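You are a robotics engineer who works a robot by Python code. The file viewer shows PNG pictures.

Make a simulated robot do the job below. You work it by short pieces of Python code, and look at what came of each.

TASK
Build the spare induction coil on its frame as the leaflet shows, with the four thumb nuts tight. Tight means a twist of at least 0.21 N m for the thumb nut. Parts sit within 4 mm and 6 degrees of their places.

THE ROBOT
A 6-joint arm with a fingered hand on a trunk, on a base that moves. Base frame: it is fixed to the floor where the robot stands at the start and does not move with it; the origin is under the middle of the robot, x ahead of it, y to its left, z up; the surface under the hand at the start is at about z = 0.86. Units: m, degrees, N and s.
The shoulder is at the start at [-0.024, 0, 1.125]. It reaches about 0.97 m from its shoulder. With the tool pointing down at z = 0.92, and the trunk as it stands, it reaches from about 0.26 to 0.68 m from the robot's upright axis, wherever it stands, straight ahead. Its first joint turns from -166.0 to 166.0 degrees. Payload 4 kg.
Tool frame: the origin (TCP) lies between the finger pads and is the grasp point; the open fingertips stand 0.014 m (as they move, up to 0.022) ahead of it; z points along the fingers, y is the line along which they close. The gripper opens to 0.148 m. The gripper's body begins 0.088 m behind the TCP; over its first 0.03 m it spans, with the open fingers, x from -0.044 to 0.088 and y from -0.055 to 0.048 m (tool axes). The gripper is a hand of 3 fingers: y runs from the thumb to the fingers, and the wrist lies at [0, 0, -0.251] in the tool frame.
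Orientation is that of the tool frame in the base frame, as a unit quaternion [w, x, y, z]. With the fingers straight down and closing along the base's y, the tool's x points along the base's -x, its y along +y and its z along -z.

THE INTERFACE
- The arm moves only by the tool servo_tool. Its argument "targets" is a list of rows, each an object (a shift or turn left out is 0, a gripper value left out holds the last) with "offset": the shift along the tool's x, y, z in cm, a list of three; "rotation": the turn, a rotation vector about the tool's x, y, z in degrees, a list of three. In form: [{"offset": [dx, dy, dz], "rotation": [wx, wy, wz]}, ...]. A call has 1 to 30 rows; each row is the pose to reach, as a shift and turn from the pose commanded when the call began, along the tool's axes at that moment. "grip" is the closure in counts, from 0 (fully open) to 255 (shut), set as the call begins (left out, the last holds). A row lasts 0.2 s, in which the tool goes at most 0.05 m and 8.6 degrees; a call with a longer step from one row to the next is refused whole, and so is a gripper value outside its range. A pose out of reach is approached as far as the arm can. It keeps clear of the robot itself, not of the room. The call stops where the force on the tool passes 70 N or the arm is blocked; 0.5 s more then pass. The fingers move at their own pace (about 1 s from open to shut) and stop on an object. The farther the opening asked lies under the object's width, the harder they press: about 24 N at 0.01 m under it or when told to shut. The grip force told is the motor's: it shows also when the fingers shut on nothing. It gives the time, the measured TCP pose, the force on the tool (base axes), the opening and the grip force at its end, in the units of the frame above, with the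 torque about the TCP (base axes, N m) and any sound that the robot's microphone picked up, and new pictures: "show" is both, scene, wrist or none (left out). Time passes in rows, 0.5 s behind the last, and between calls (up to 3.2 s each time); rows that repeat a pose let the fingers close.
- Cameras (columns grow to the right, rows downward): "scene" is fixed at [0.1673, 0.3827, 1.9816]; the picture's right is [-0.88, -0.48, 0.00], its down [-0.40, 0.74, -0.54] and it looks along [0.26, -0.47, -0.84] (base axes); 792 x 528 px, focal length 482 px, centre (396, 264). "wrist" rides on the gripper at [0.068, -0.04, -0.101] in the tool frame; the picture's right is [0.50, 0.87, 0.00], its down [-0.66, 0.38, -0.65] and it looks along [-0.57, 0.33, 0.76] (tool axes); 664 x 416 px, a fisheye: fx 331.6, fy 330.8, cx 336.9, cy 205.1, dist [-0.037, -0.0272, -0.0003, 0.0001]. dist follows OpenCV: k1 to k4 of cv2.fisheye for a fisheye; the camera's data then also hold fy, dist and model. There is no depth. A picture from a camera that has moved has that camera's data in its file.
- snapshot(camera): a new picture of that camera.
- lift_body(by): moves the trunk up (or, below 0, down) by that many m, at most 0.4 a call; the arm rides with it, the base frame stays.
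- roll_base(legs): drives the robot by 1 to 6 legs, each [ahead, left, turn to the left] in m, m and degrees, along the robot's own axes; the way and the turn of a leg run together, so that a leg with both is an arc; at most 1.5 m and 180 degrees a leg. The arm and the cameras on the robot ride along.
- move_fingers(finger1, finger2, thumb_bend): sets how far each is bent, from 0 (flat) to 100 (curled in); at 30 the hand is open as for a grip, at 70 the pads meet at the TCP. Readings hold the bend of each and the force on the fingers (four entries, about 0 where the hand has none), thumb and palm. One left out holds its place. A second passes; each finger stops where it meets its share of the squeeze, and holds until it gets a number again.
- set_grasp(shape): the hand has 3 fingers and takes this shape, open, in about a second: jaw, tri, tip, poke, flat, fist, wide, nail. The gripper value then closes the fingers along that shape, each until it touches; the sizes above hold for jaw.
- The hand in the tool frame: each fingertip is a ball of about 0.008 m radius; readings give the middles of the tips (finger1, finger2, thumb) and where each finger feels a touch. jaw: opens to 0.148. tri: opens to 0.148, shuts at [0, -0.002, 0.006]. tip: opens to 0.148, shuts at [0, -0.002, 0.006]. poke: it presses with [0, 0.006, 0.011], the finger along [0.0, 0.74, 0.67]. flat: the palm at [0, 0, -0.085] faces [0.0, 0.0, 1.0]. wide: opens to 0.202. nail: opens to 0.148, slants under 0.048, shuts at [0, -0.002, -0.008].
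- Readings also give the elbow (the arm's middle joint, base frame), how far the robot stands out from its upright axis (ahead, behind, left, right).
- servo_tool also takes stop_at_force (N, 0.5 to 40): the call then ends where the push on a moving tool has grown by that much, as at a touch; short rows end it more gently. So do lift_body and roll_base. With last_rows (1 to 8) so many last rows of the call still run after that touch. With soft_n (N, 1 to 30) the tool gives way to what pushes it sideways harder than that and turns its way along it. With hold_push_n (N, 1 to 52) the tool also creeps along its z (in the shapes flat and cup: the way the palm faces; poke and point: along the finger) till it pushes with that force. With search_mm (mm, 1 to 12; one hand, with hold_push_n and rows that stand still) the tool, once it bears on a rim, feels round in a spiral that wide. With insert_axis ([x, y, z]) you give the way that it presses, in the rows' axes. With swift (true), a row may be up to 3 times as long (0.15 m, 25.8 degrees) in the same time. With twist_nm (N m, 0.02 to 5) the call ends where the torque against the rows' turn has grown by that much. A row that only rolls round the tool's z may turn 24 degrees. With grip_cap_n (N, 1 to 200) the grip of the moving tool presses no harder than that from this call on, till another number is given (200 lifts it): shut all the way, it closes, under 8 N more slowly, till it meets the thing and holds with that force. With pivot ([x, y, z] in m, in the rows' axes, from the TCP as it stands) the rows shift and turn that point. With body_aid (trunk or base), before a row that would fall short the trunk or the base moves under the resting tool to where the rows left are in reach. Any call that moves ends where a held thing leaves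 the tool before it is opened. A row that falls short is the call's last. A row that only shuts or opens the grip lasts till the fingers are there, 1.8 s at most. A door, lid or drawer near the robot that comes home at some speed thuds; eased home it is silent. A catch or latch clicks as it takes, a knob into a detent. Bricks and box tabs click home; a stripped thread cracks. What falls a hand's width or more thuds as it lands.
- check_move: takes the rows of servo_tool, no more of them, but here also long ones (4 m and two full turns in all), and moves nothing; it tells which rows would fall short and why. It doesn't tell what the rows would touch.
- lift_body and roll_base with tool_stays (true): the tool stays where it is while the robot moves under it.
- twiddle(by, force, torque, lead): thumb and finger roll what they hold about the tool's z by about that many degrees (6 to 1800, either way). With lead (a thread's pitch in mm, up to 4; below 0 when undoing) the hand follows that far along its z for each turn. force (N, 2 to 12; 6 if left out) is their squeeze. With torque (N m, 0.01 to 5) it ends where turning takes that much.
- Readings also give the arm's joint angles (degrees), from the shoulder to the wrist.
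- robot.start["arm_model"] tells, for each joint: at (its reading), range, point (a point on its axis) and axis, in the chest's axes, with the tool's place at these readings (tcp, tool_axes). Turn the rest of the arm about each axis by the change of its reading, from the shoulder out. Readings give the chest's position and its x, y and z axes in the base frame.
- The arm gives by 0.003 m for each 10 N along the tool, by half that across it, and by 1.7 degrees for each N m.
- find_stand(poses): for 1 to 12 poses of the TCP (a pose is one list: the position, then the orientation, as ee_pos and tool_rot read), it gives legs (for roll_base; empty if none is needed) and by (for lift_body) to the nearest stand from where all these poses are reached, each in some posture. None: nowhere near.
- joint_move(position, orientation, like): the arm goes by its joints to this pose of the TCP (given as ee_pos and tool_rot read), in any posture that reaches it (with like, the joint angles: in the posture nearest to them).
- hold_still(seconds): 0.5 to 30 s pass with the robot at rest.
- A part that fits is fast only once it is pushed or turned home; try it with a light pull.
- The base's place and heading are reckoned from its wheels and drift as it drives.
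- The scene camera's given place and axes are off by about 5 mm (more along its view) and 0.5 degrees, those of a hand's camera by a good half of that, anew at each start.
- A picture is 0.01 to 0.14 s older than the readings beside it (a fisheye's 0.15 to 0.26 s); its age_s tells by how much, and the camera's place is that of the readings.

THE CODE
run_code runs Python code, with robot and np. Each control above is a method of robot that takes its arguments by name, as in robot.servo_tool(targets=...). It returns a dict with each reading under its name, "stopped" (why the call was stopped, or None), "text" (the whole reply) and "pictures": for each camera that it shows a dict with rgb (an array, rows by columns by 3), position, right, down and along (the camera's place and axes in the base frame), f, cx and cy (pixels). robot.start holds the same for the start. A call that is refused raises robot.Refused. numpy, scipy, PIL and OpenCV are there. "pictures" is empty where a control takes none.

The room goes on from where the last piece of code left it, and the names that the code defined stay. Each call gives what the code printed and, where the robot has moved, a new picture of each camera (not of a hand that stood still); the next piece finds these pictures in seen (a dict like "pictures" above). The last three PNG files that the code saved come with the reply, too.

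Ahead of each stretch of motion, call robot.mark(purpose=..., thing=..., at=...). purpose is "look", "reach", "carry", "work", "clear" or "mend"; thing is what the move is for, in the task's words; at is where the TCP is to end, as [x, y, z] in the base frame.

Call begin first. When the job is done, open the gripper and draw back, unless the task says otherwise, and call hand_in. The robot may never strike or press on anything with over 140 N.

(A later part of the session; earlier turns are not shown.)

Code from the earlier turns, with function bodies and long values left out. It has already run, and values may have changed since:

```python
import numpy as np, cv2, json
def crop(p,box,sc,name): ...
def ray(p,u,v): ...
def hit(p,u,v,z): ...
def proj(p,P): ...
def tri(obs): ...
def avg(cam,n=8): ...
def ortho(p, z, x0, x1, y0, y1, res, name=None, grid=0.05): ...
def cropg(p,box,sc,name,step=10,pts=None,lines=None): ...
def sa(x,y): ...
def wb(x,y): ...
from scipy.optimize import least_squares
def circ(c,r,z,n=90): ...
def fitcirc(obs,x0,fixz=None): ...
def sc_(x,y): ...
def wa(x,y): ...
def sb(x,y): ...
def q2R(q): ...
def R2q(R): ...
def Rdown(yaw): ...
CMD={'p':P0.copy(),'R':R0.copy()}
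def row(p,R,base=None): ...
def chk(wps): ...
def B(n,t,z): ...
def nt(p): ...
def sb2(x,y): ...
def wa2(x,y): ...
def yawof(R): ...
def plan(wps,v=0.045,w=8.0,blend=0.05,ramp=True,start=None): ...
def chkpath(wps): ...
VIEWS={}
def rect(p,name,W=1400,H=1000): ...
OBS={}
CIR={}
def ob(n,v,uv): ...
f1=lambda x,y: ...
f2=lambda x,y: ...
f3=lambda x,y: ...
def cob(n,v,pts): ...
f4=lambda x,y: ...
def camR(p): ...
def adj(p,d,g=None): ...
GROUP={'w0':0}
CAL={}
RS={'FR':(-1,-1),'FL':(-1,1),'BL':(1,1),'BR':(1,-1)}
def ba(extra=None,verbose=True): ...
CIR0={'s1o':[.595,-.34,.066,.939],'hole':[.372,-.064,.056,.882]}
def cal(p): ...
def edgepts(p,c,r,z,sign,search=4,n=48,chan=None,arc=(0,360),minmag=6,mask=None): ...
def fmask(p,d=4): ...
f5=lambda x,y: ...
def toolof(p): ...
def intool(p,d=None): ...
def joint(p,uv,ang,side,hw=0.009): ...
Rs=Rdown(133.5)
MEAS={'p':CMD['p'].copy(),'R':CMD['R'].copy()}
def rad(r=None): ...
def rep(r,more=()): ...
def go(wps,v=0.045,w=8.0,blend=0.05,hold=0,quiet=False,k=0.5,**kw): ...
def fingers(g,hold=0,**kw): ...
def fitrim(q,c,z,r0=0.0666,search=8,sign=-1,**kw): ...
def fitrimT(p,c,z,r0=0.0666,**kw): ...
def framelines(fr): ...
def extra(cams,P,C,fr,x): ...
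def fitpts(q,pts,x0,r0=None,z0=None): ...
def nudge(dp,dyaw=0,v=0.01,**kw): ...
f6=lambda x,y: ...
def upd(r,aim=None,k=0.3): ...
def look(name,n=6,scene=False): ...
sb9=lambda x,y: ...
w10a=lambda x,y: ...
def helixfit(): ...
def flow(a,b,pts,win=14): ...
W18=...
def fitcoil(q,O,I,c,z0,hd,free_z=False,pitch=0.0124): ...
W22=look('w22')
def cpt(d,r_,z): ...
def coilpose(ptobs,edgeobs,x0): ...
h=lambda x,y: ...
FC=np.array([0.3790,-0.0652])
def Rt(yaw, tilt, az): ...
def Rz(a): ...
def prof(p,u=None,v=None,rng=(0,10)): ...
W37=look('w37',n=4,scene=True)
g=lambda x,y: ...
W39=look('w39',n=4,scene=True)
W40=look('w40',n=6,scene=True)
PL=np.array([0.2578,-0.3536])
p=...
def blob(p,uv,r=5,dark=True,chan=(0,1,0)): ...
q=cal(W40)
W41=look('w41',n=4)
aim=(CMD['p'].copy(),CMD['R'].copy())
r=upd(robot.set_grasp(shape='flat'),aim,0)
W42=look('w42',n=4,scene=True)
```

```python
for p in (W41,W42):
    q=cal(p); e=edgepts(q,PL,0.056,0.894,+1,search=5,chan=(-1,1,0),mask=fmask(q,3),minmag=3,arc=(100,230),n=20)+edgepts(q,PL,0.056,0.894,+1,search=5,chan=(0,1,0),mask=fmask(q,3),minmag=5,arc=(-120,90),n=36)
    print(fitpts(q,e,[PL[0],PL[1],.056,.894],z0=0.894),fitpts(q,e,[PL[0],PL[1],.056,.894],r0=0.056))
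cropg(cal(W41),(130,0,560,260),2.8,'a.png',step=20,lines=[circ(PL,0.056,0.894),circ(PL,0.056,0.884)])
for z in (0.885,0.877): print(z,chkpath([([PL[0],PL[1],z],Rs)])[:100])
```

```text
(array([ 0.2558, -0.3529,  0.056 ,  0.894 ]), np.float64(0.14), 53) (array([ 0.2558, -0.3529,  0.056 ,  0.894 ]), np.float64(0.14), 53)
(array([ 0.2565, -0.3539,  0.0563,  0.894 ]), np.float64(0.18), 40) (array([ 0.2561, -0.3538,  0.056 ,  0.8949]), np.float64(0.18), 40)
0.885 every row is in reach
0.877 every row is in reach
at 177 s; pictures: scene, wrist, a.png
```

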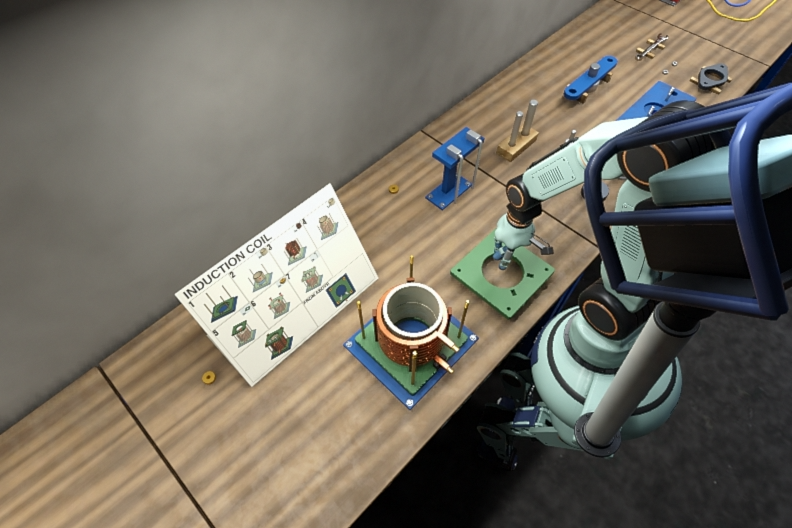

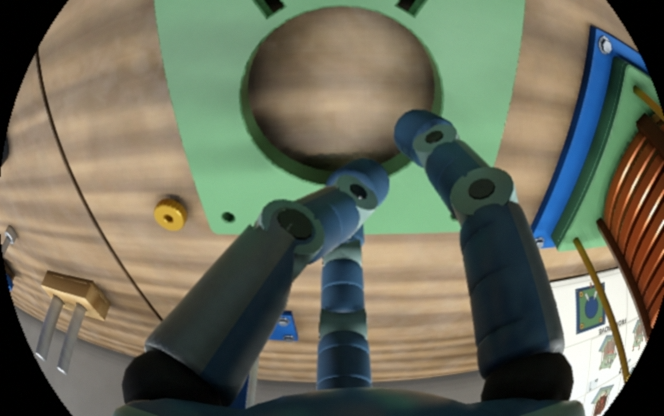

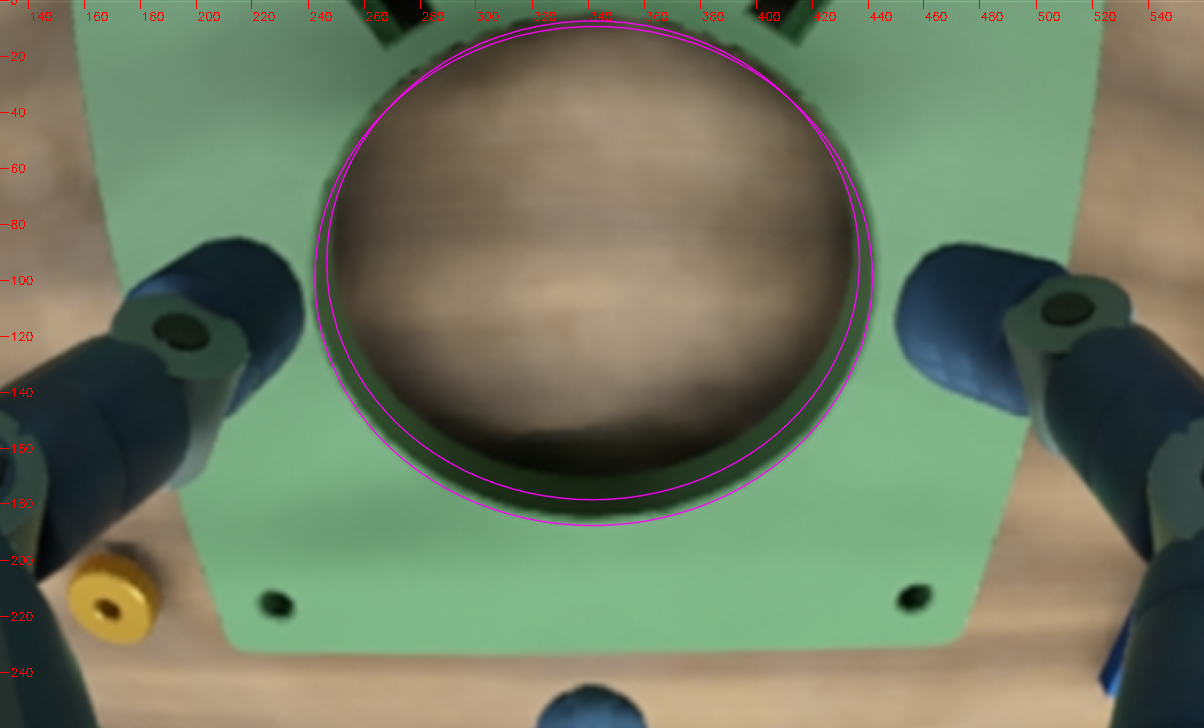

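```python
PL=np.array([0.2562,-0.3535])
aim=(CMD['p'].copy(),CMD['R'].copy()); r=upd(robot.move_fingers(finger1=62,finger2=62,thumb_bend=62),aim,0); rep(r); print(r['fingertips'])
tips=np.array(r['fingertips'])
if rad().max()<0.03 and tips[2,1]<0:
    r=go([([PL[0],PL[1],0.92],Rs),([PL[0],PL[1],0.878],Rs)],v=0.022,blend=0.01); print(r['fingertips'])
```

```text
t=178.5 stop: None read [0.258, -0.3553, 0.9595] cam [ 0.2579 -0.3539  0.96  ] yaw 133.30 z [ 1.4e-03 -4.0e-04 -1.0e+00] F [-0.3, 1.2, 0.5] T [0.0, -0.02, 0.03] w 0.0204 ff 0.1 fingers [0.0, 0.0, 0.0, 0.1, 0.0, 0.1] rad [0.0334 0.033  0.0044] q [25.1, -1.0, 0.0, 144.9, 6.5, 29.3, -73.9]
   mean force : [-0.11, -0.07, -0.22]
[[0.0288, 0.0169, 0.0116], [-0.0287, 0.0163, 0.0105], [-0.0006, -0.0044, 0.0099]]
at 178 s; pictures: scene, wrist
```

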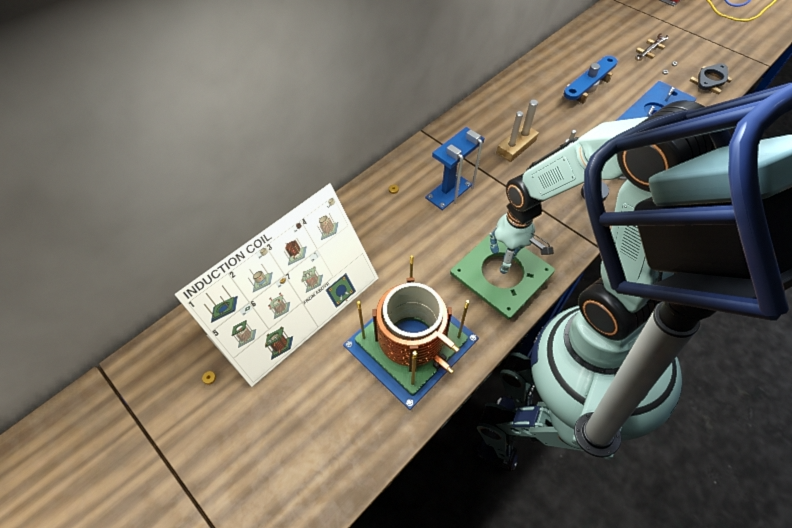

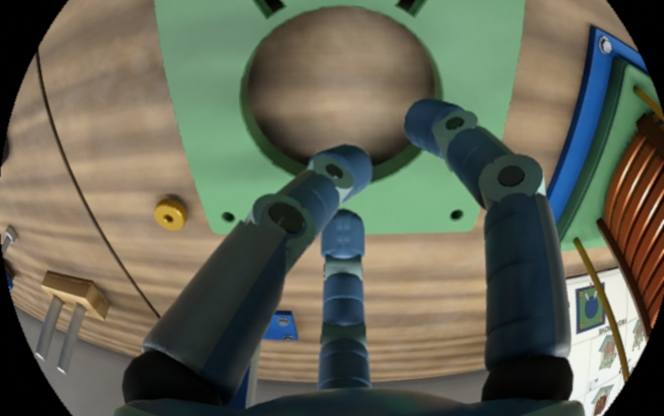

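```python
print(r['bend'])
W43=look('w43',n=1); L=[(285,216),(334,170),(511,176),(455,122)]
print('thumb',joint(W43,L[0],-np.pi/2,0),joint(W43,L[1],-np.pi/2,0,0.008),'f1',joint(W43,L[2],np.pi/6,0),joint(W43,L[3],np.pi/6,0,0.008))
r=upd(robot.move_fingers(finger1=59,finger2=59,thumb_bend=47),aim,0); rep(r); print(r['fingertips'],r['bend'])
W44=look('w44',n=1); cropg(W44,(80,60,600,300),2.3,'a.png',step=20);
```

```text
[55.0, 55.0, 28.0]
thumb [ 0.0232 -0.0419] [ 0.0089 -0.0104] f1 [ 0.0513 -0.0426] [ 0.046 -0.008]
t=179.8 stop: None read [0.258, -0.3552, 0.9595] cam [ 0.2579 -0.3539  0.96  ] yaw 133.30 z [ 1.4e-03 -4.0e-04 -1.0e+00] F [0.5, -0.4, -0.6] T [0.03, -0.01, 0.02] w 0.0496 ff 0.0 fingers [0.1, 0.0, 0.0, 0.0, 0.0, 0.0] rad [0.0281 0.029  0.0465] q [25.1, -1.0, 0.0, 144.9, 6.5, 29.3, -73.9]
   mean force : [-0.04, 0.28, 0.23]
[[0.0247, 0.0133, 0.0055], [-0.0249, 0.0148, 0.0064], [0.0001, -0.0465, 0.0069]] [59.0, 59.0, 52.0]
at 180 s; pictures: scene, wrist, a.png
```

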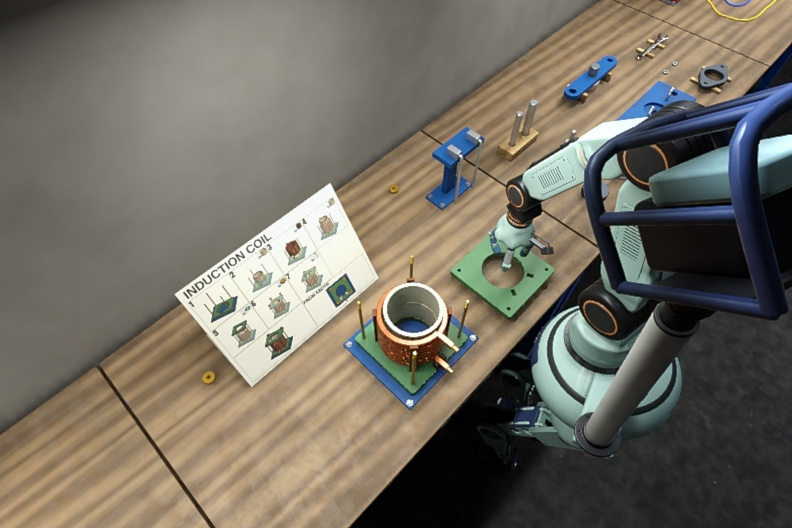

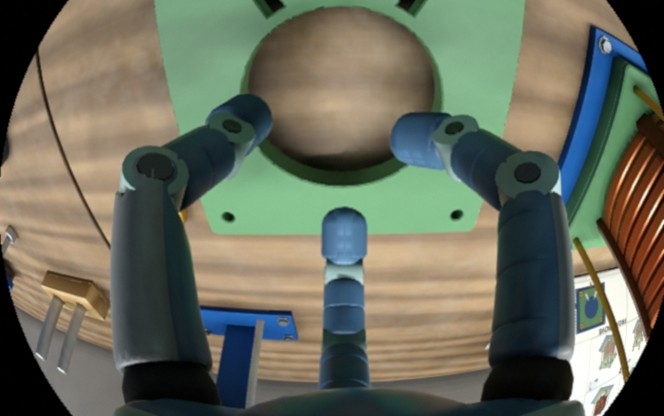

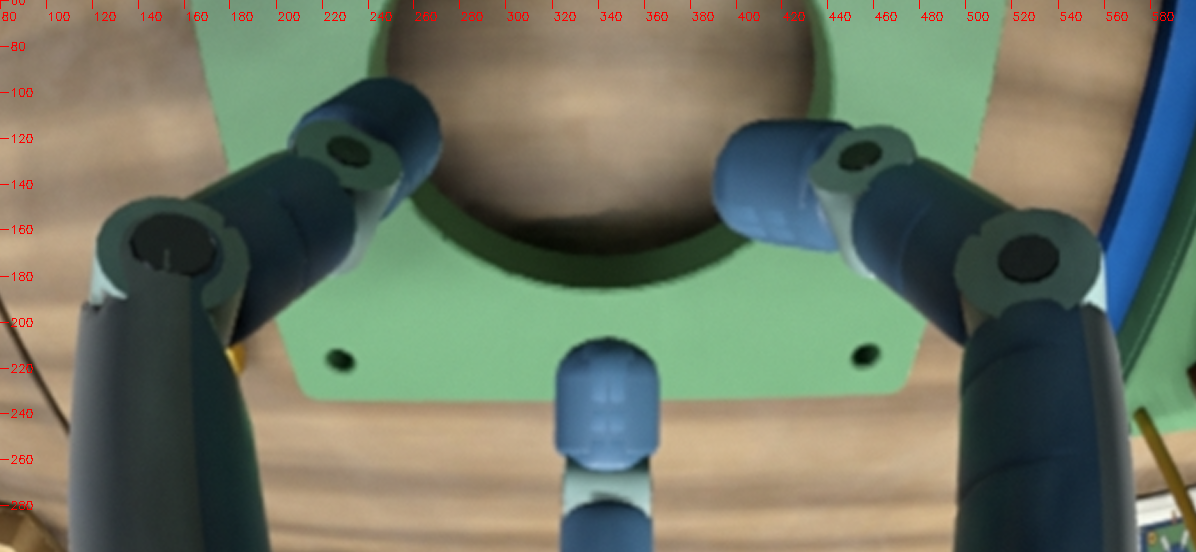

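```python
r=upd(robot.move_fingers(finger1=65,finger2=65,thumb_bend=65),aim,0); rep(r); print(r['fingertips'],r['bend'])
if rad().max()<0.028:
    r=go([([PL[0],PL[1],0.92],Rs),([PL[0],PL[1],0.878],Rs)],v=0.022,blend=0.01); print(r['fingertips'])
    W45=look('w45',n=2); q=cal(W45)
    e=edgepts(q,PL,0.056,0.894,+1,search=6,chan=(0,1,0),mask=fmask(q,3),minmag=4,n=48); print(fitpts(q,e,[PL[0],PL[1],.056,.894],r0=0.056))
```

```text
t=180.7 stop: None read [0.258, -0.3552, 0.9595] cam [ 0.2579 -0.3539  0.96  ] yaw 133.30 z [ 1.4e-03 -4.0e-04 -1.0e+00] F [0.1, 0.3, 1.1] T [-0.03, 0.01, -0.02] w 0.0146 ff 0.1 fingers [0.0, 0.1, 0.1, 0.0, 0.1, 0.1] rad [0.0172 0.0173 0.0174] q [25.1, -1.0, 0.0, 144.9, 6.5, 29.3, -73.9]
   mean force : [0.14, 0.0, -0.08]
[[0.0143, 0.0096, 0.0063], [-0.0147, 0.0092, 0.0063], [0.0004, -0.0174, 0.0065]] [65.0, 65.0, 65.0]
t=182.2 stop: None read [0.2583, -0.3564, 0.878] cam [ 0.2587 -0.3565  0.8774] yaw 133.57 z [-4.4e-03  2.0e-04 -1.0e+00] F [0.1, -0.3, -1.0] T [0.02, 0.0, 0.0] w 0.0146 ff 0.1 fingers [0.0, 0.1, 0.1, 0.1, 0.0, 0.0] rad [0.0172 0.0173 0.0174] q [24.4, 14.8, 0.0, 146.7, 15.0, 12.2, -82.4]
[[0.0143, 0.0096, 0.0063], [-0.0147, 0.0092, 0.0063], [0.0004, -0.0174, 0.0065]]
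(array([ 0.2561, -0.3546,  0.056 ,  0.8949]), np.float64(0.1), 31)
at 182 s; pictures: scene, wrist
```

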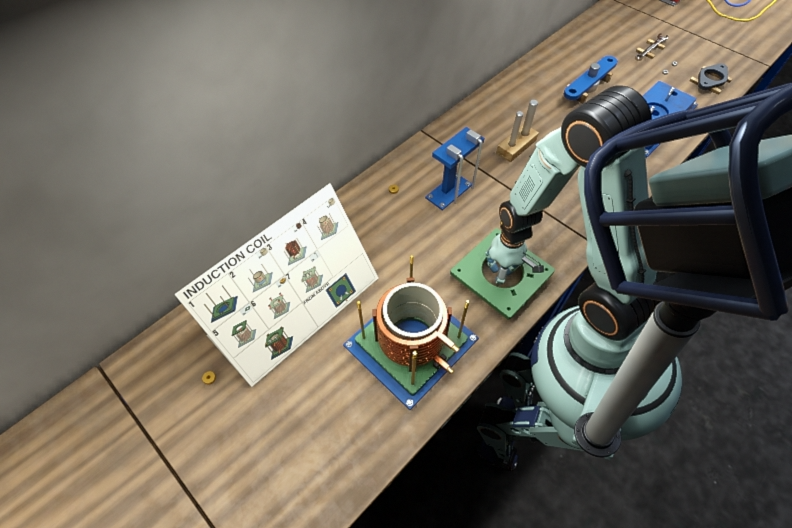

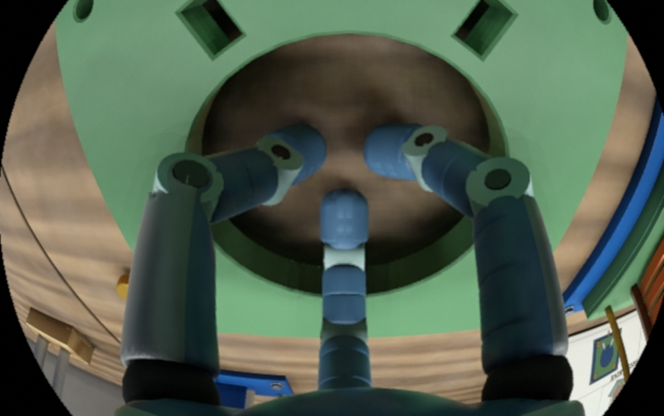

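```python
W45=look('w45',n=6)
CMD['p'],CMD['R']=MEAS['p'].copy(),MEAS['R'].copy(); aim=(CMD['p'].copy(),CMD['R'].copy())
r=upd(robot.set_grasp(shape='wide'),aim,0); rep(r); print(r['fingertips'])
W46=look('w46',n=1,scene=False)
cropg(W45,(50,0,300,120),5,'a.png'); cropg(W45,(400,0,650,120),5,'b.png');
```

```text
t=183.1 stop: None read [0.2586, -0.3561, 0.8807] cam [ 0.2572 -0.3571  0.8806] yaw 133.57 z [-0.0028 -0.0032 -1.    ] F [-2.0, -0.5, 12.3] T [-0.08, -0.32, -0.14] w 0.0266 ff 0.0 fingers [51.9, 57.3, 0.0, 0.0, 49.4, 0.0] rad [0.0386 0.0379 0.0451] q [24.6, 14.0, 0.0, 146.9, 15.4, 12.6, -83.0]
   touch : [[0.0494, 0.0257, -0.0125], [-0.0476, 0.0273, -0.0127], [-0.0004, -0.0577, -0.0111]]
[[0.0349, 0.0166, 0.0129], [-0.0335, 0.0177, 0.0134], [-0.0006, -0.0451, 0.0111]]
at 185 s; pictures: scene, wrist, a.png, b.png
```

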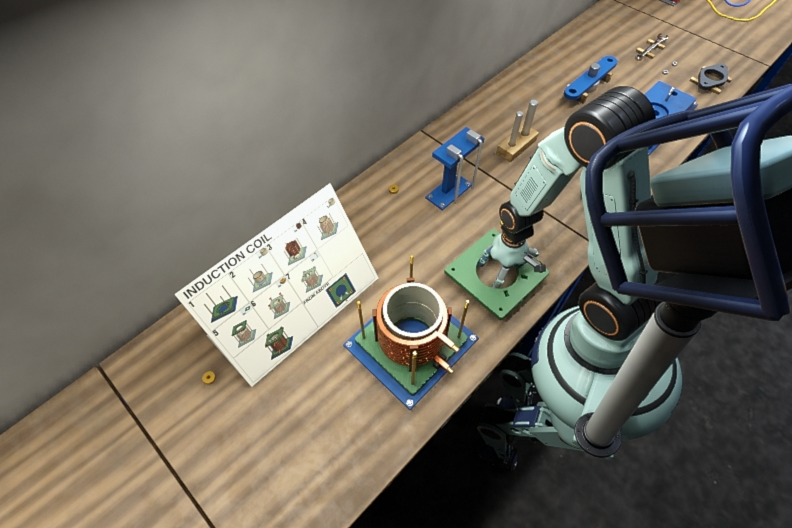

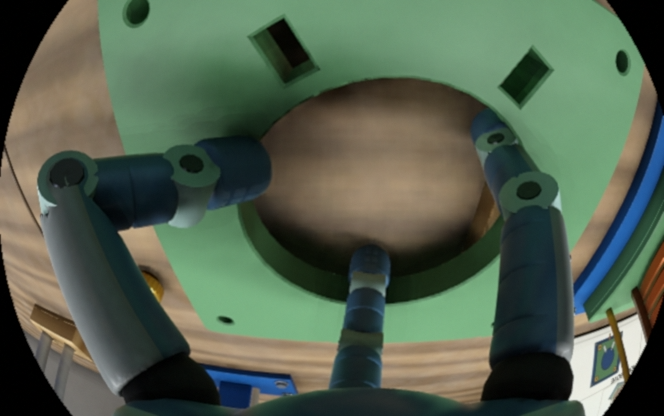

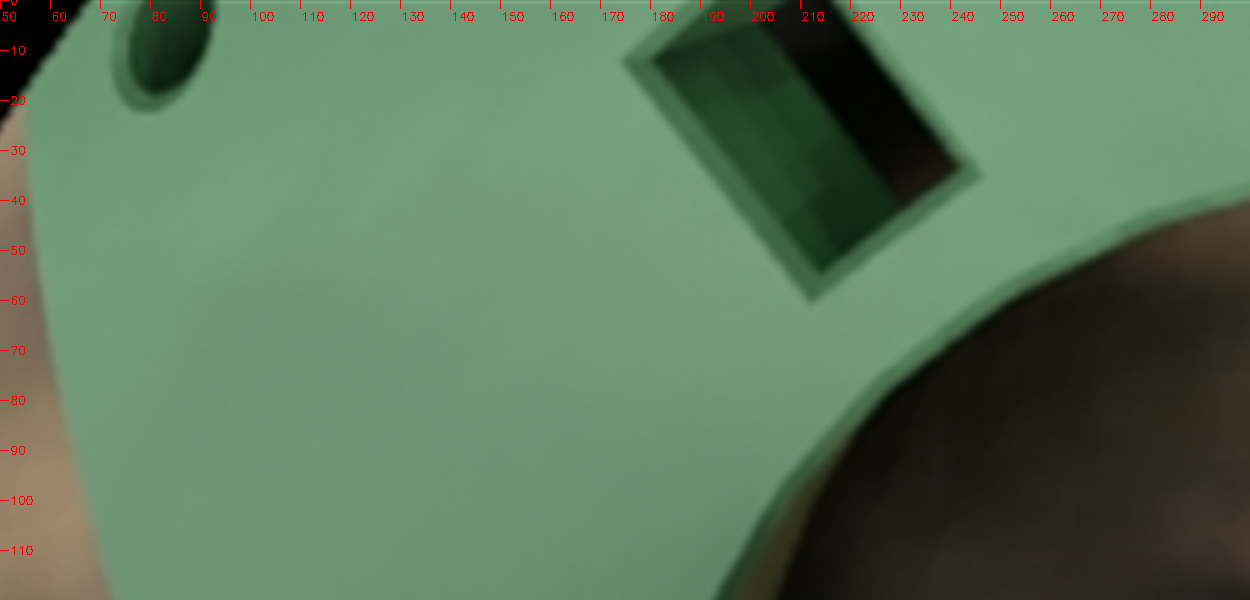

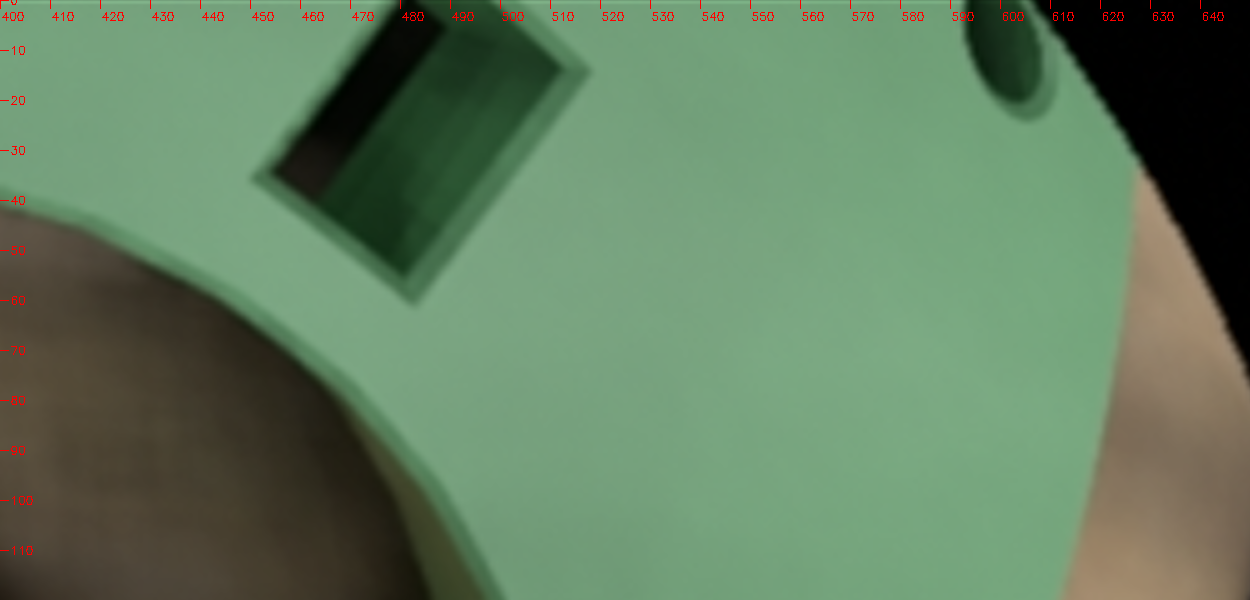

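```python
r=upd(robot.hold_still(seconds=0.5),aim,0); rep(r); print(r['fingertips'])
W47=look('w47',n=1)
cropg(W47,(0,0,664,416),2,'a.png',step=50);
```

```text
t=187.1 stop: None read [0.2543, -0.3585, 0.8805] cam [ 0.2552 -0.3581  0.8807] yaw 133.53 z [-0.017  -0.015  -0.9997] F [-4.3, -2.3, 19.1] T [-0.56, 0.53, 0.03] w 0.1121 ff 0.0 fingers [53.5, 54.2, 0.1, 0.0, 19.6, 0.0] rad [0.0607 0.0625 0.0362] q [24.1, 14.0, 0.0, 146.8, 8.3, 13.0, -75.6]
   mean force : [-4.24, -2.54, 18.67]
   touch : [[0.0517, 0.0405, -0.0087], [-0.0523, 0.0427, -0.0101], [-0.0035, -0.0383, -0.0114]]
[[0.0447, 0.041, 0.0128], [-0.0453, 0.0431, 0.0128], [-0.0005, -0.0362, -0.0188]]
at 188 s; pictures: scene, wrist, a.png
```

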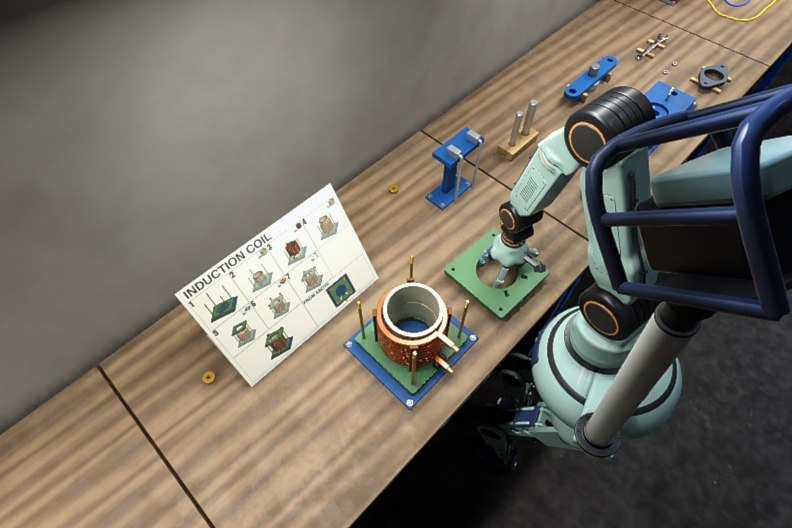

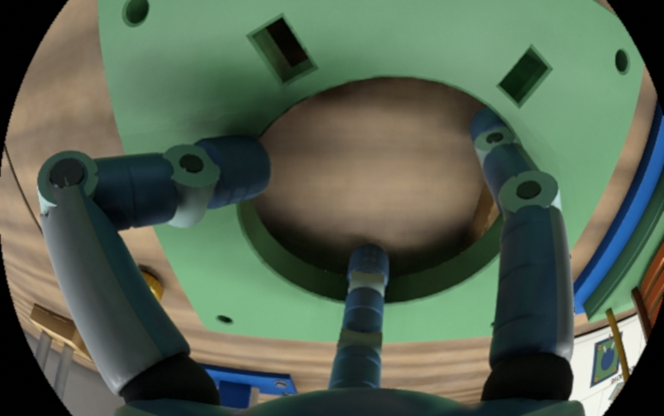

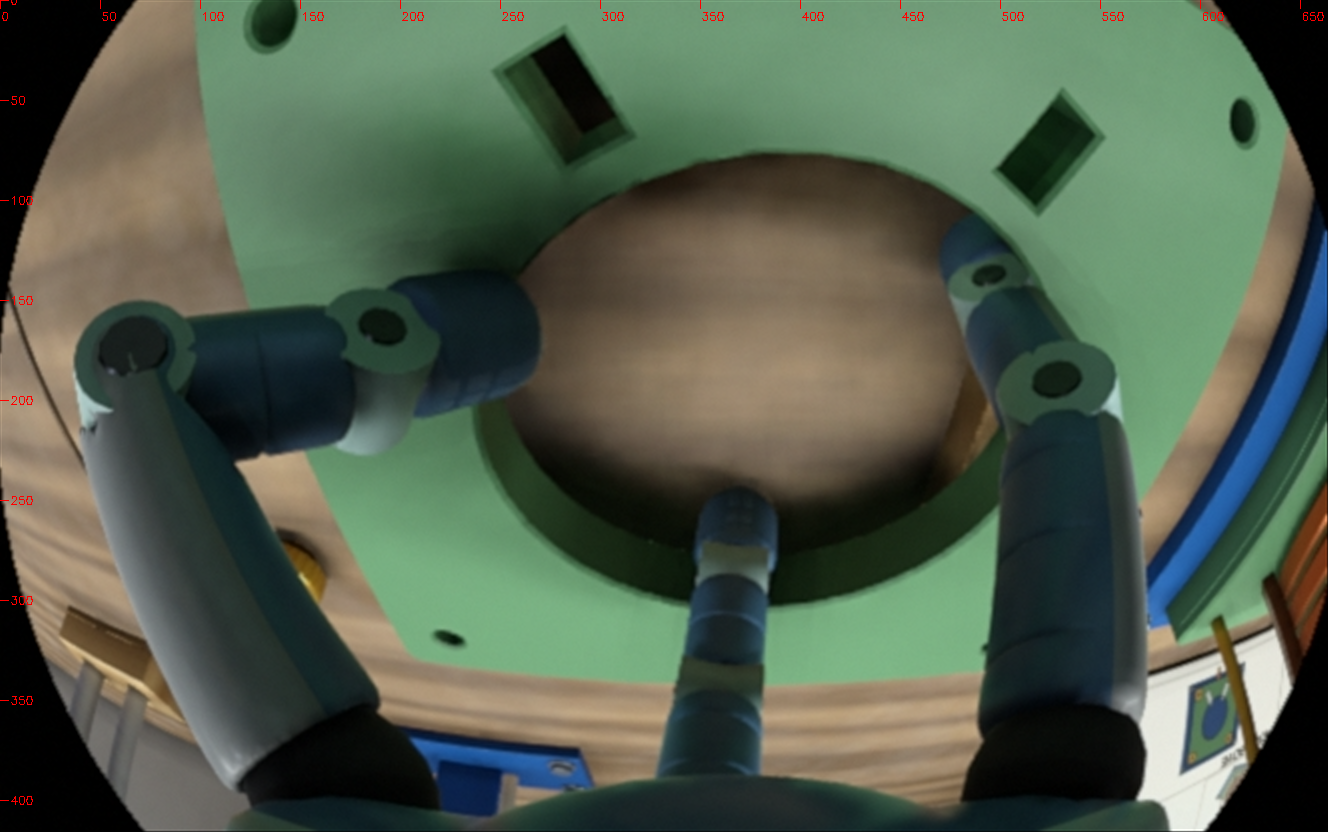

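```python
robot.mark(purpose='mend',thing='top plate',at=[0.258,-0.385,0.878])
r=upd(robot.move_fingers(finger1=63,finger2=63,thumb_bend=63),aim,0); rep(r); print(r['fingertips'],r['bend'])
if max(r['finger forces'])<3:
    Rq=Rdown(164.5)
    r=go([([0.262,-0.35,0.925],Rs),([0.258,-0.384,0.93],Rq)],v=0.025,blend=0.02,k=0.4)
    aim=(CMD['p'].copy(),CMD['R'].copy()); r=upd(robot.move_fingers(thumb_bend=30),aim,0); rep(r); print(r['fingertips'],r['bend'])
    W48=look('w48',n=4,scene=True)
    cropg(W48,(0,0,664,416),2,'a.png',step=50); cropg(VIEWS['w48_s'],(430,215,570,335),8,'b.png')
```

```text
t=190.4 stop: None read [0.2605, -0.3561, 0.8823] cam [ 0.2599 -0.3554  0.8819] yaw 133.56 z [ 0.0067  0.0041 -1.    ] F [0.6, 1.1, 9.8] T [0.23, -0.22, 0.0] w 0.0577 ff 14.0 fingers [13.5, 14.2, 0.1, 0.0, 0.1, 0.1] rad [0.0477 0.046  0.0309] q [24.7, 13.9, 0.0, 147.0, 16.6, 12.4, -84.3]
   mean force : [1.45, 2.35, 20.34]
   touch : [[0.0534, 0.0316, -0.0114], [-0.0535, 0.0322, -0.0109], None]
[[0.0393, 0.0271, 0.013], [-0.038, 0.0259, 0.0128], [0.0, -0.0309, -0.0105]] [47.0, 48.0, 43.0]
at 190 s; pictures: scene, wrist
```

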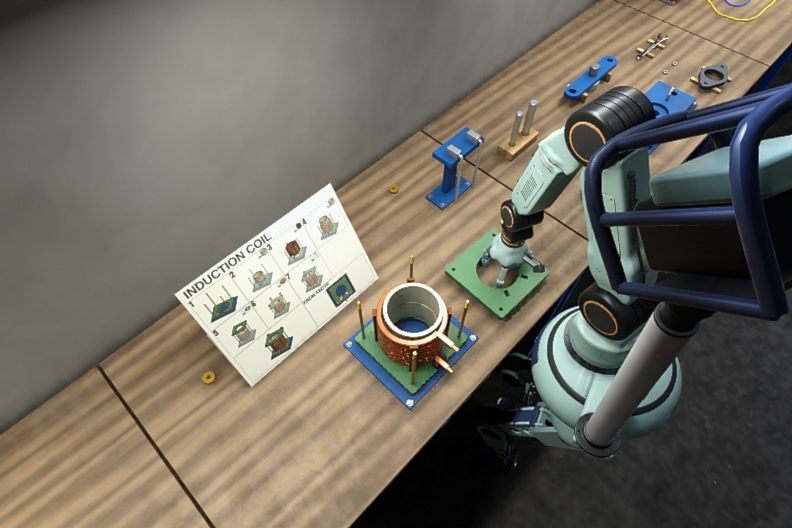

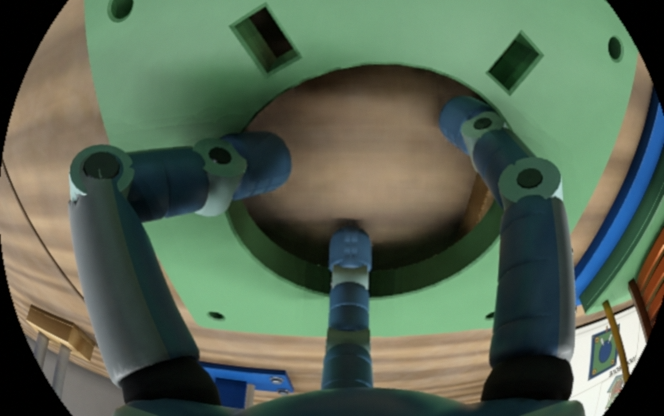

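```python
CMD['p'],CMD['R']=aim[0].copy(),aim[1].copy()
r=fingers(222,hold=1); print(r['fingertips'],r['bend'])
if max(r['finger forces'])<3 and rad().max()<0.033:
    Rq=Rdown(164.5)
    r=go([([0.262,-0.352,0.925],Rs),([0.258,-0.384,0.93],Rq)],v=0.025,blend=0.02,k=0.4)
    aim=(CMD['p'].copy(),CMD['R'].copy()); r=upd(robot.move_fingers(thumb_bend=30),aim,0); rep(r); print(r['fingertips'],r['bend'])
    W48=look('w48',n=4,scene=True)
    cropg(W48,(0,0,664,416),2,'a.png',step=50); cropg(VIEWS['w48_s'],(430,215,570,335),8,'b.png')
```

```text
t=191.5 stop: None read [0.2572, -0.3586, 0.8806] cam [ 0.2585 -0.3577  0.8799] yaw 133.70 z [-0.0084 -0.0051 -1.    ] F [1.4, 1.5, 3.3] T [-0.14, 0.15, 0.0] w 0.0279 ff 2.9 fingers [0.0, 0.0, 0.0, 0.0, 4.5, 0.1] rad [0.0241 0.023  0.0194] q [24.2, 14.6, 0.0, 146.7, 12.8, 12.3, -80.2]
   mean force : [1.71, 1.41, 9.27]
   touch : [None, None, [0.0008, -0.042, -0.0138]]
[[0.0202, 0.0131, 0.0057], [-0.0197, 0.0118, 0.0063], [-0.0003, -0.0194, 0.0054]] [61.0, 62.0, 63.0]
at 191 s; pictures: scene, wrist
```

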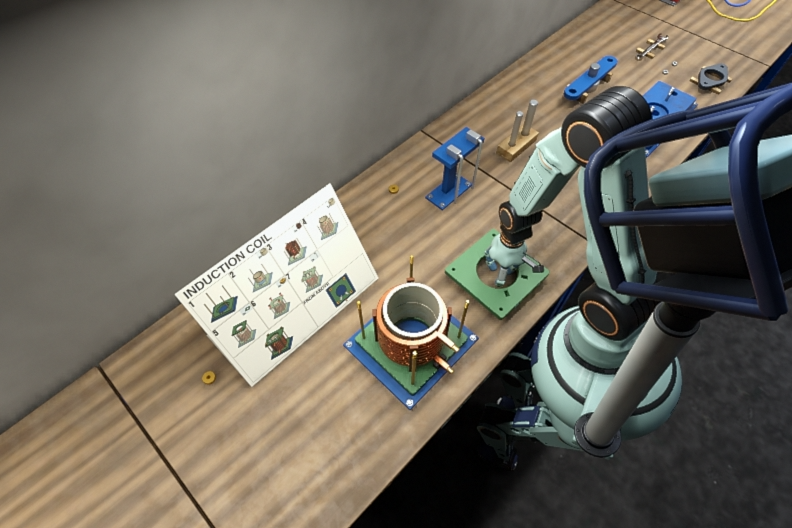

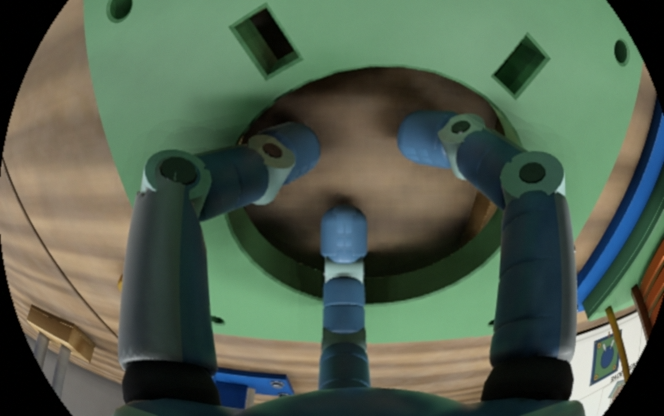

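```python
W49=look('w49',n=3); q=cal(W49)
def platefit(q,holes,z=0.8945):
    A=np.array([RS[k] for k in holes])*0.0823; H=np.array([hit(q,*holes[k],z)[:2] for k in holes])
    def f(x): c,s_=np.cos(x[2]),np.sin(x[2]); return (x[:2]+A@np.array([[c,s_],[-s_,c]])-H).ravel()
    o=least_squares(f,[H[:,0].mean(),H[:,1].mean(),-0.27]); return np.round(o.x[:2],4),round(np.degrees(o.x[2]),2),np.round(o.fun*1e3,1)
pc,ph,e=platefit(q,dict(FR=(119,8),FL=(621,52),BR=(217,321))); print(pc,ph,e)
ps=ph+180; Rq=Rdown(ps); yq=Rq[:,1]; hp=np.r_[pc,0]-0.042*yq; print(ps,hp)
r=go([([CMD['p'][0]+0.002,CMD['p'][1]+0.002,0.92],Rs),([hp[0],hp[1],0.925],Rq)],v=0.025,blend=0.015,k=0.4)
aim=(CMD['p'].copy(),CMD['R'].copy()); r=upd(robot.move_fingers(thumb_bend=30),aim,0); rep(r); print(r['fingertips'],r['bend'])
W48=look('w48',n=4,scene=True)
cropg(W48,(0,0,664,416),2,'a.png',step=50); cropg(VIEWS['w48_s'],(430,215,570,335),8,'b.png');
```

```text
[ 0.27   -0.3473] -17.51 [ 1.4  0.9  0.5 -2.9 -1.9  2. ]
162.49 [ 0.25736337 -0.38735391  0.        ]
t=193.3 stop: None read [0.2548, -0.3859, 0.9242] cam [ 0.2551 -0.3854  0.9244] yaw 162.48 z [ 0.0076 -0.0027 -1.    ] F [-0.8, -0.1, 0.6] T [-0.01, -0.02, 0.0] w 0.0254 ff 0.0 fingers [0.0, 0.0, 0.0, 0.1, 0.1, 0.0] rad [0.0215 0.0204 0.0213] q [30.8, 6.5, 0.0, 144.8, 10.8, 22.0, -112.9]
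t=194.6 stop: None read [0.2548, -0.3858, 0.9241] cam [ 0.2551 -0.3853  0.9243] yaw 162.37 z [ 0.0075 -0.0031 -1.    ] F [1.1, -0.3, -0.9] T [0.0, -0.03, 0.03] w 0.0695 ff 0.1 fingers [0.0, 0.0, 0.0, 0.1, 0.0, 0.0] rad [0.0215 0.0204 0.0729] q [30.7, 6.5, 0.0, 144.8, 10.7, 22.0, -112.6]
   mean force : [-0.21, -0.21, -0.13]
[[0.0186, 0.0107, 0.0057], [-0.0178, 0.0099, 0.0059], [0.0003, -0.0729, 0.0086]] [63.0, 63.0, 35.0]
at 195 s; pictures: scene, wrist, a.png, b.png
```

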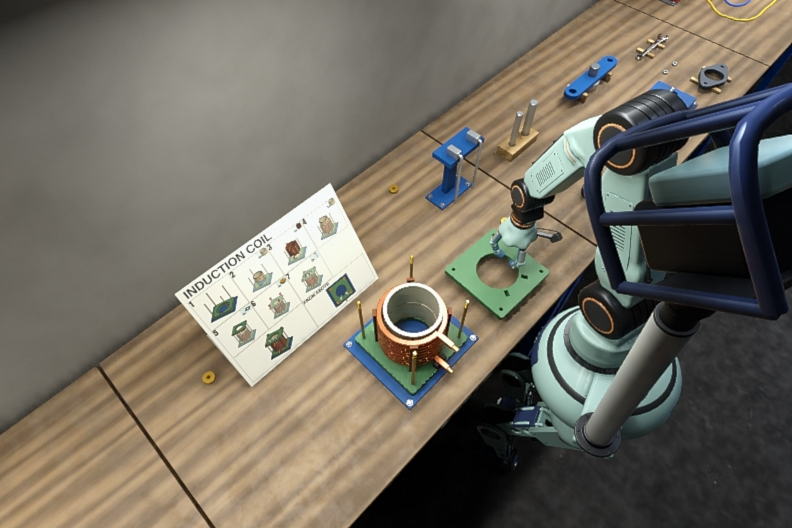

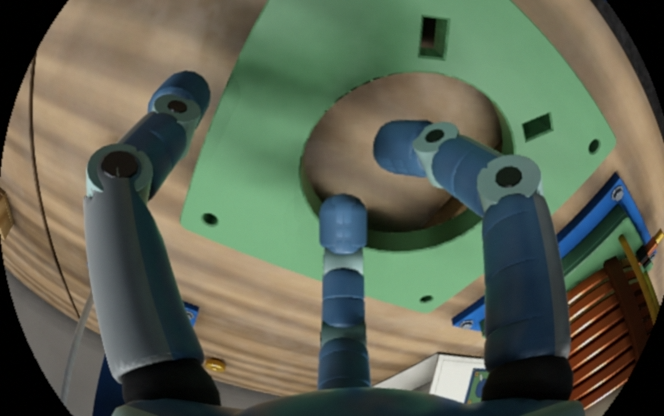

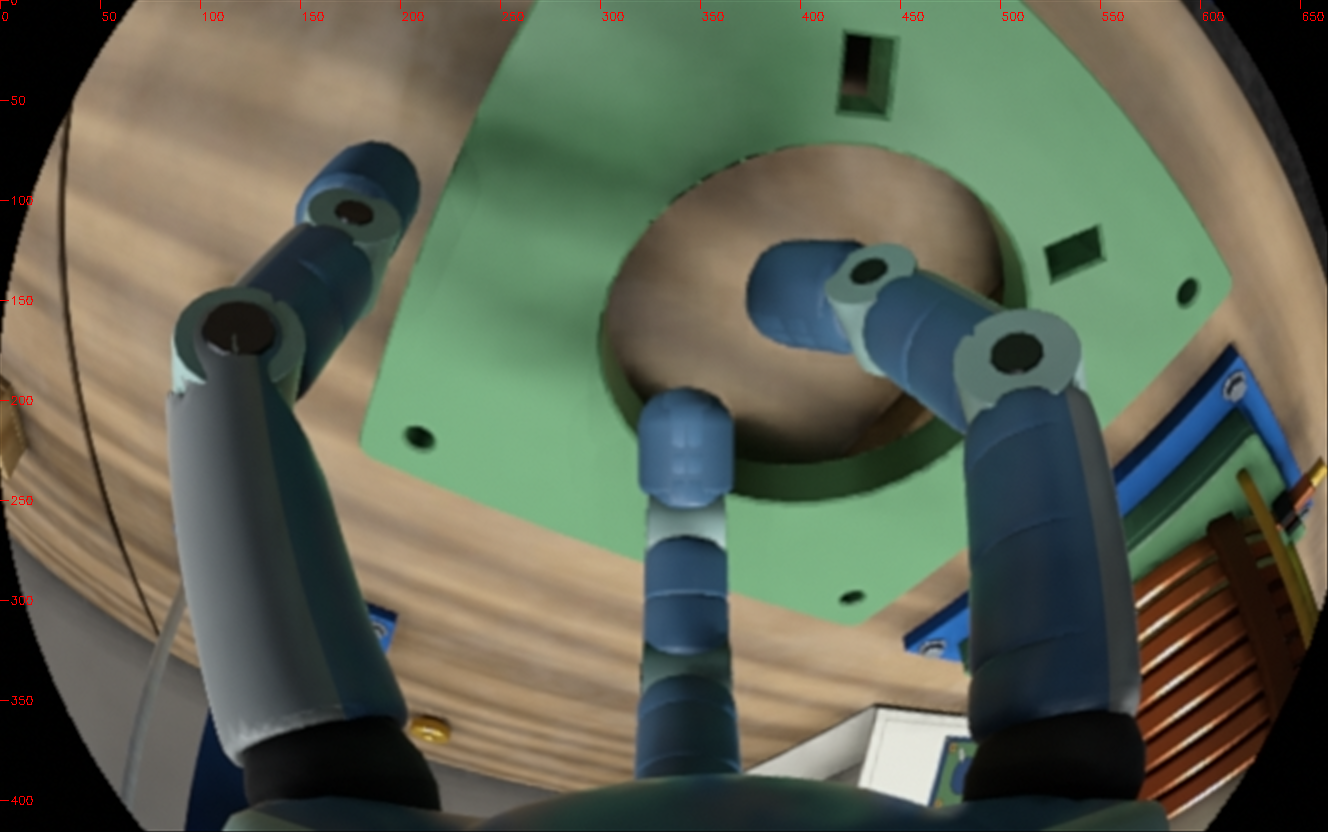

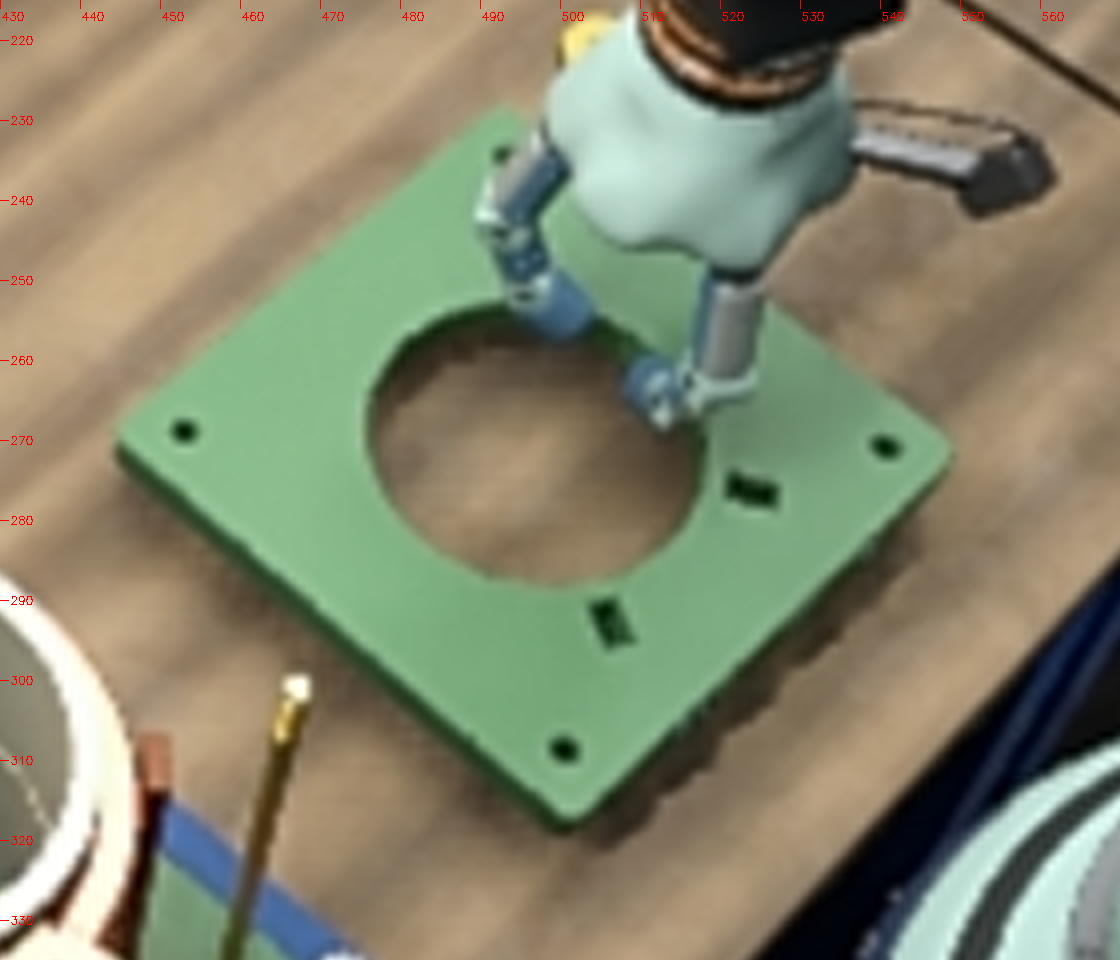

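```python
p=look('W49',6,True); q=cal(p)
cropg(q,(0,0,664,416),2,'a.png',step=50)
s=adj(VIEWS['W49_s'],CAL['ds'])
cropg(s,(200,100,792,528),2,'b.png',step=50)
print(RS)
```

```text
{'FR': (-1, -1), 'FL': (-1, 1), 'BL': (1, 1), 'BR': (1, -1)}
at 195 s; pictures: a.png, b.png
```

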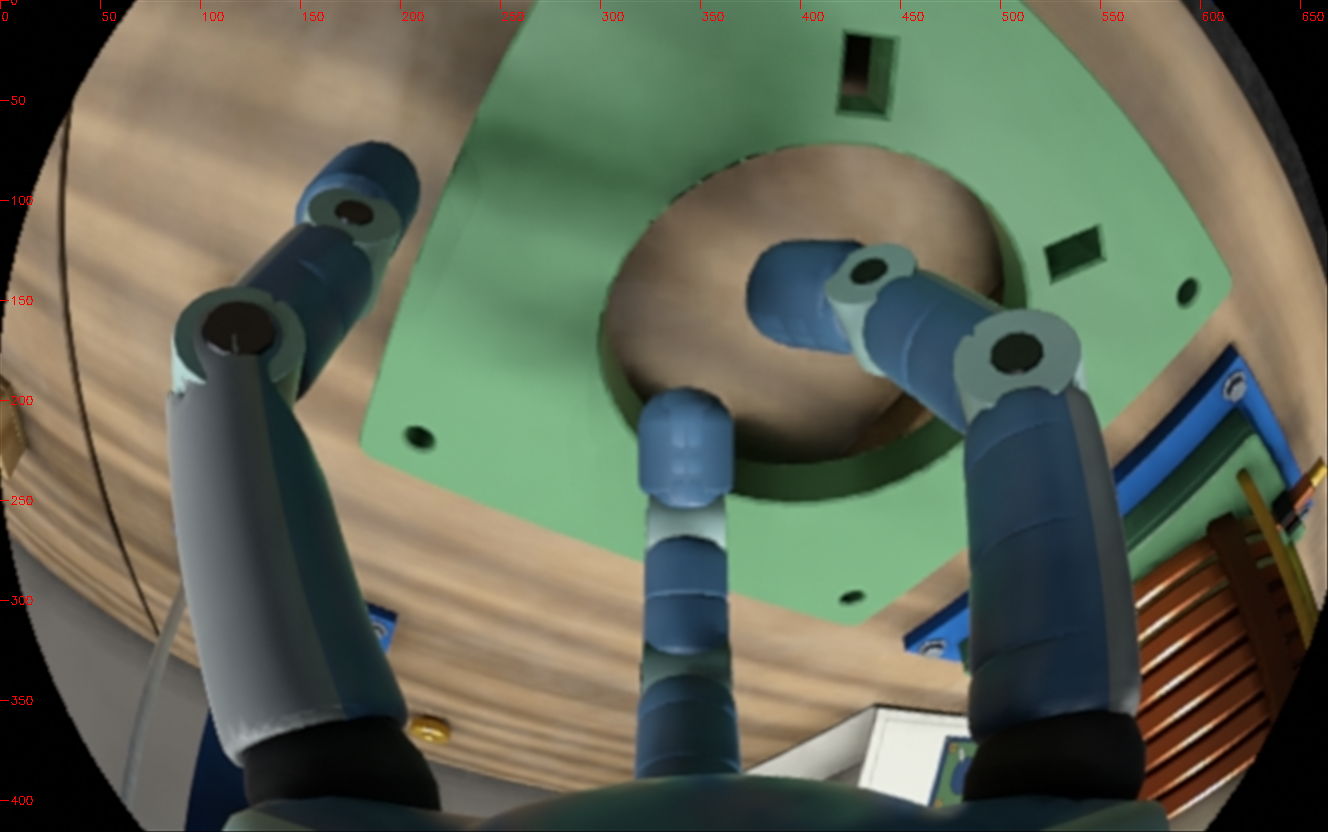

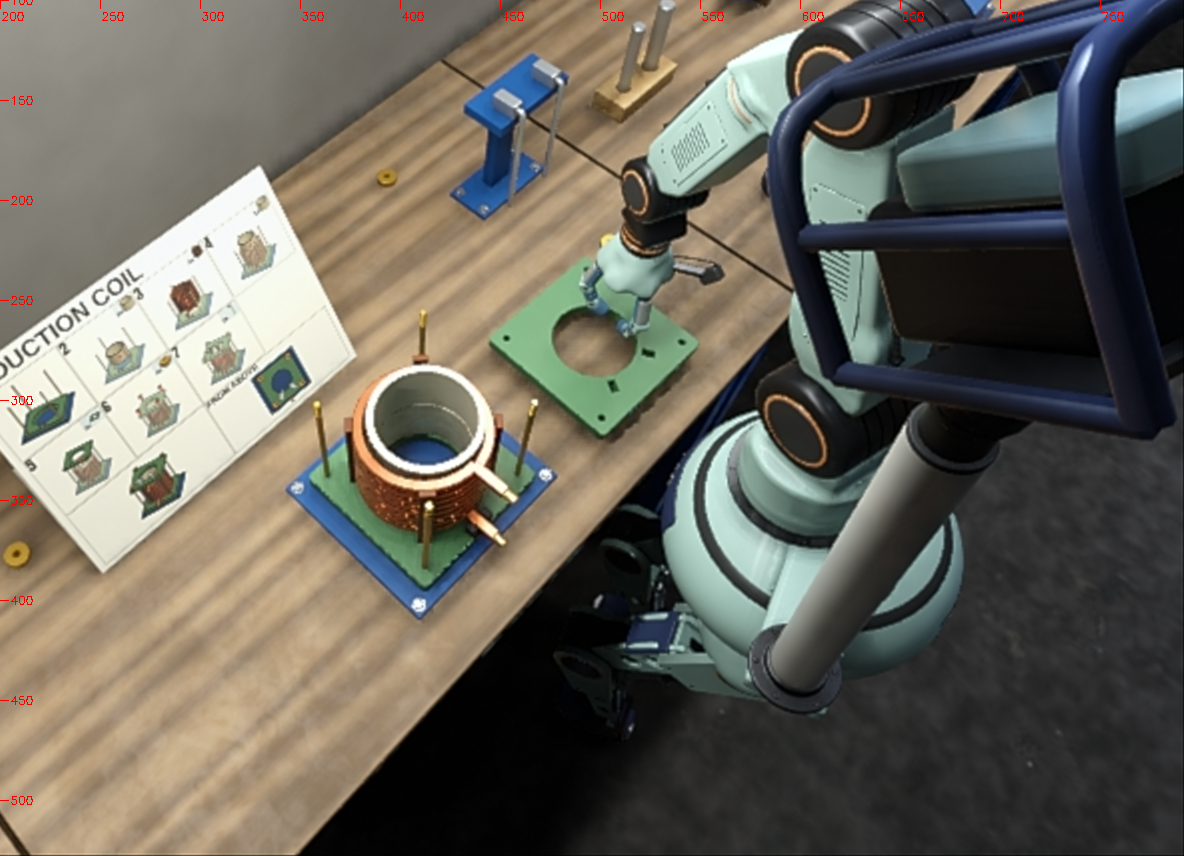

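```python
H={k:blob(q,uv,r=r_) for k,uv,r_ in [('BR',(210,219),10),('BL',(426,299),9),('FL',(594,146),9)]}; print(H)
for z in (0.8925,0.8945,0.8965): print(z,platefit(q,H,z))
print(fitrim(q,(0.27,-0.347),0.8945,r0=0.056,sign=1,chan=(-1,1,0)))
```

```text
{'BR': (np.float64(209.66), np.float64(218.61)), 'BL': (np.float64(425.6), np.float64(298.45)), 'FL': (np.float64(593.28), np.float64(145.85))}
0.8925 (array([ 0.2701, -0.345 ]), np.float64(-17.86), array([-0.2,  1.5, -0.9, -0.4,  1.2, -1.1]))
0.8945 (array([ 0.2683, -0.3462]), np.float64(-17.86), array([ 0.1, -0.3,  0.1,  0.1, -0.2,  0.2]))
0.8965 (array([ 0.2664, -0.3473]), np.float64(-17.86), array([ 0.3, -2.2,  1.2,  0.7, -1.5,  1.5]))
(array([ 0.2684, -0.3463,  0.8942]), np.float64(0.07), 31)
at 195 s; pictures: none, as the robot has not moved
```

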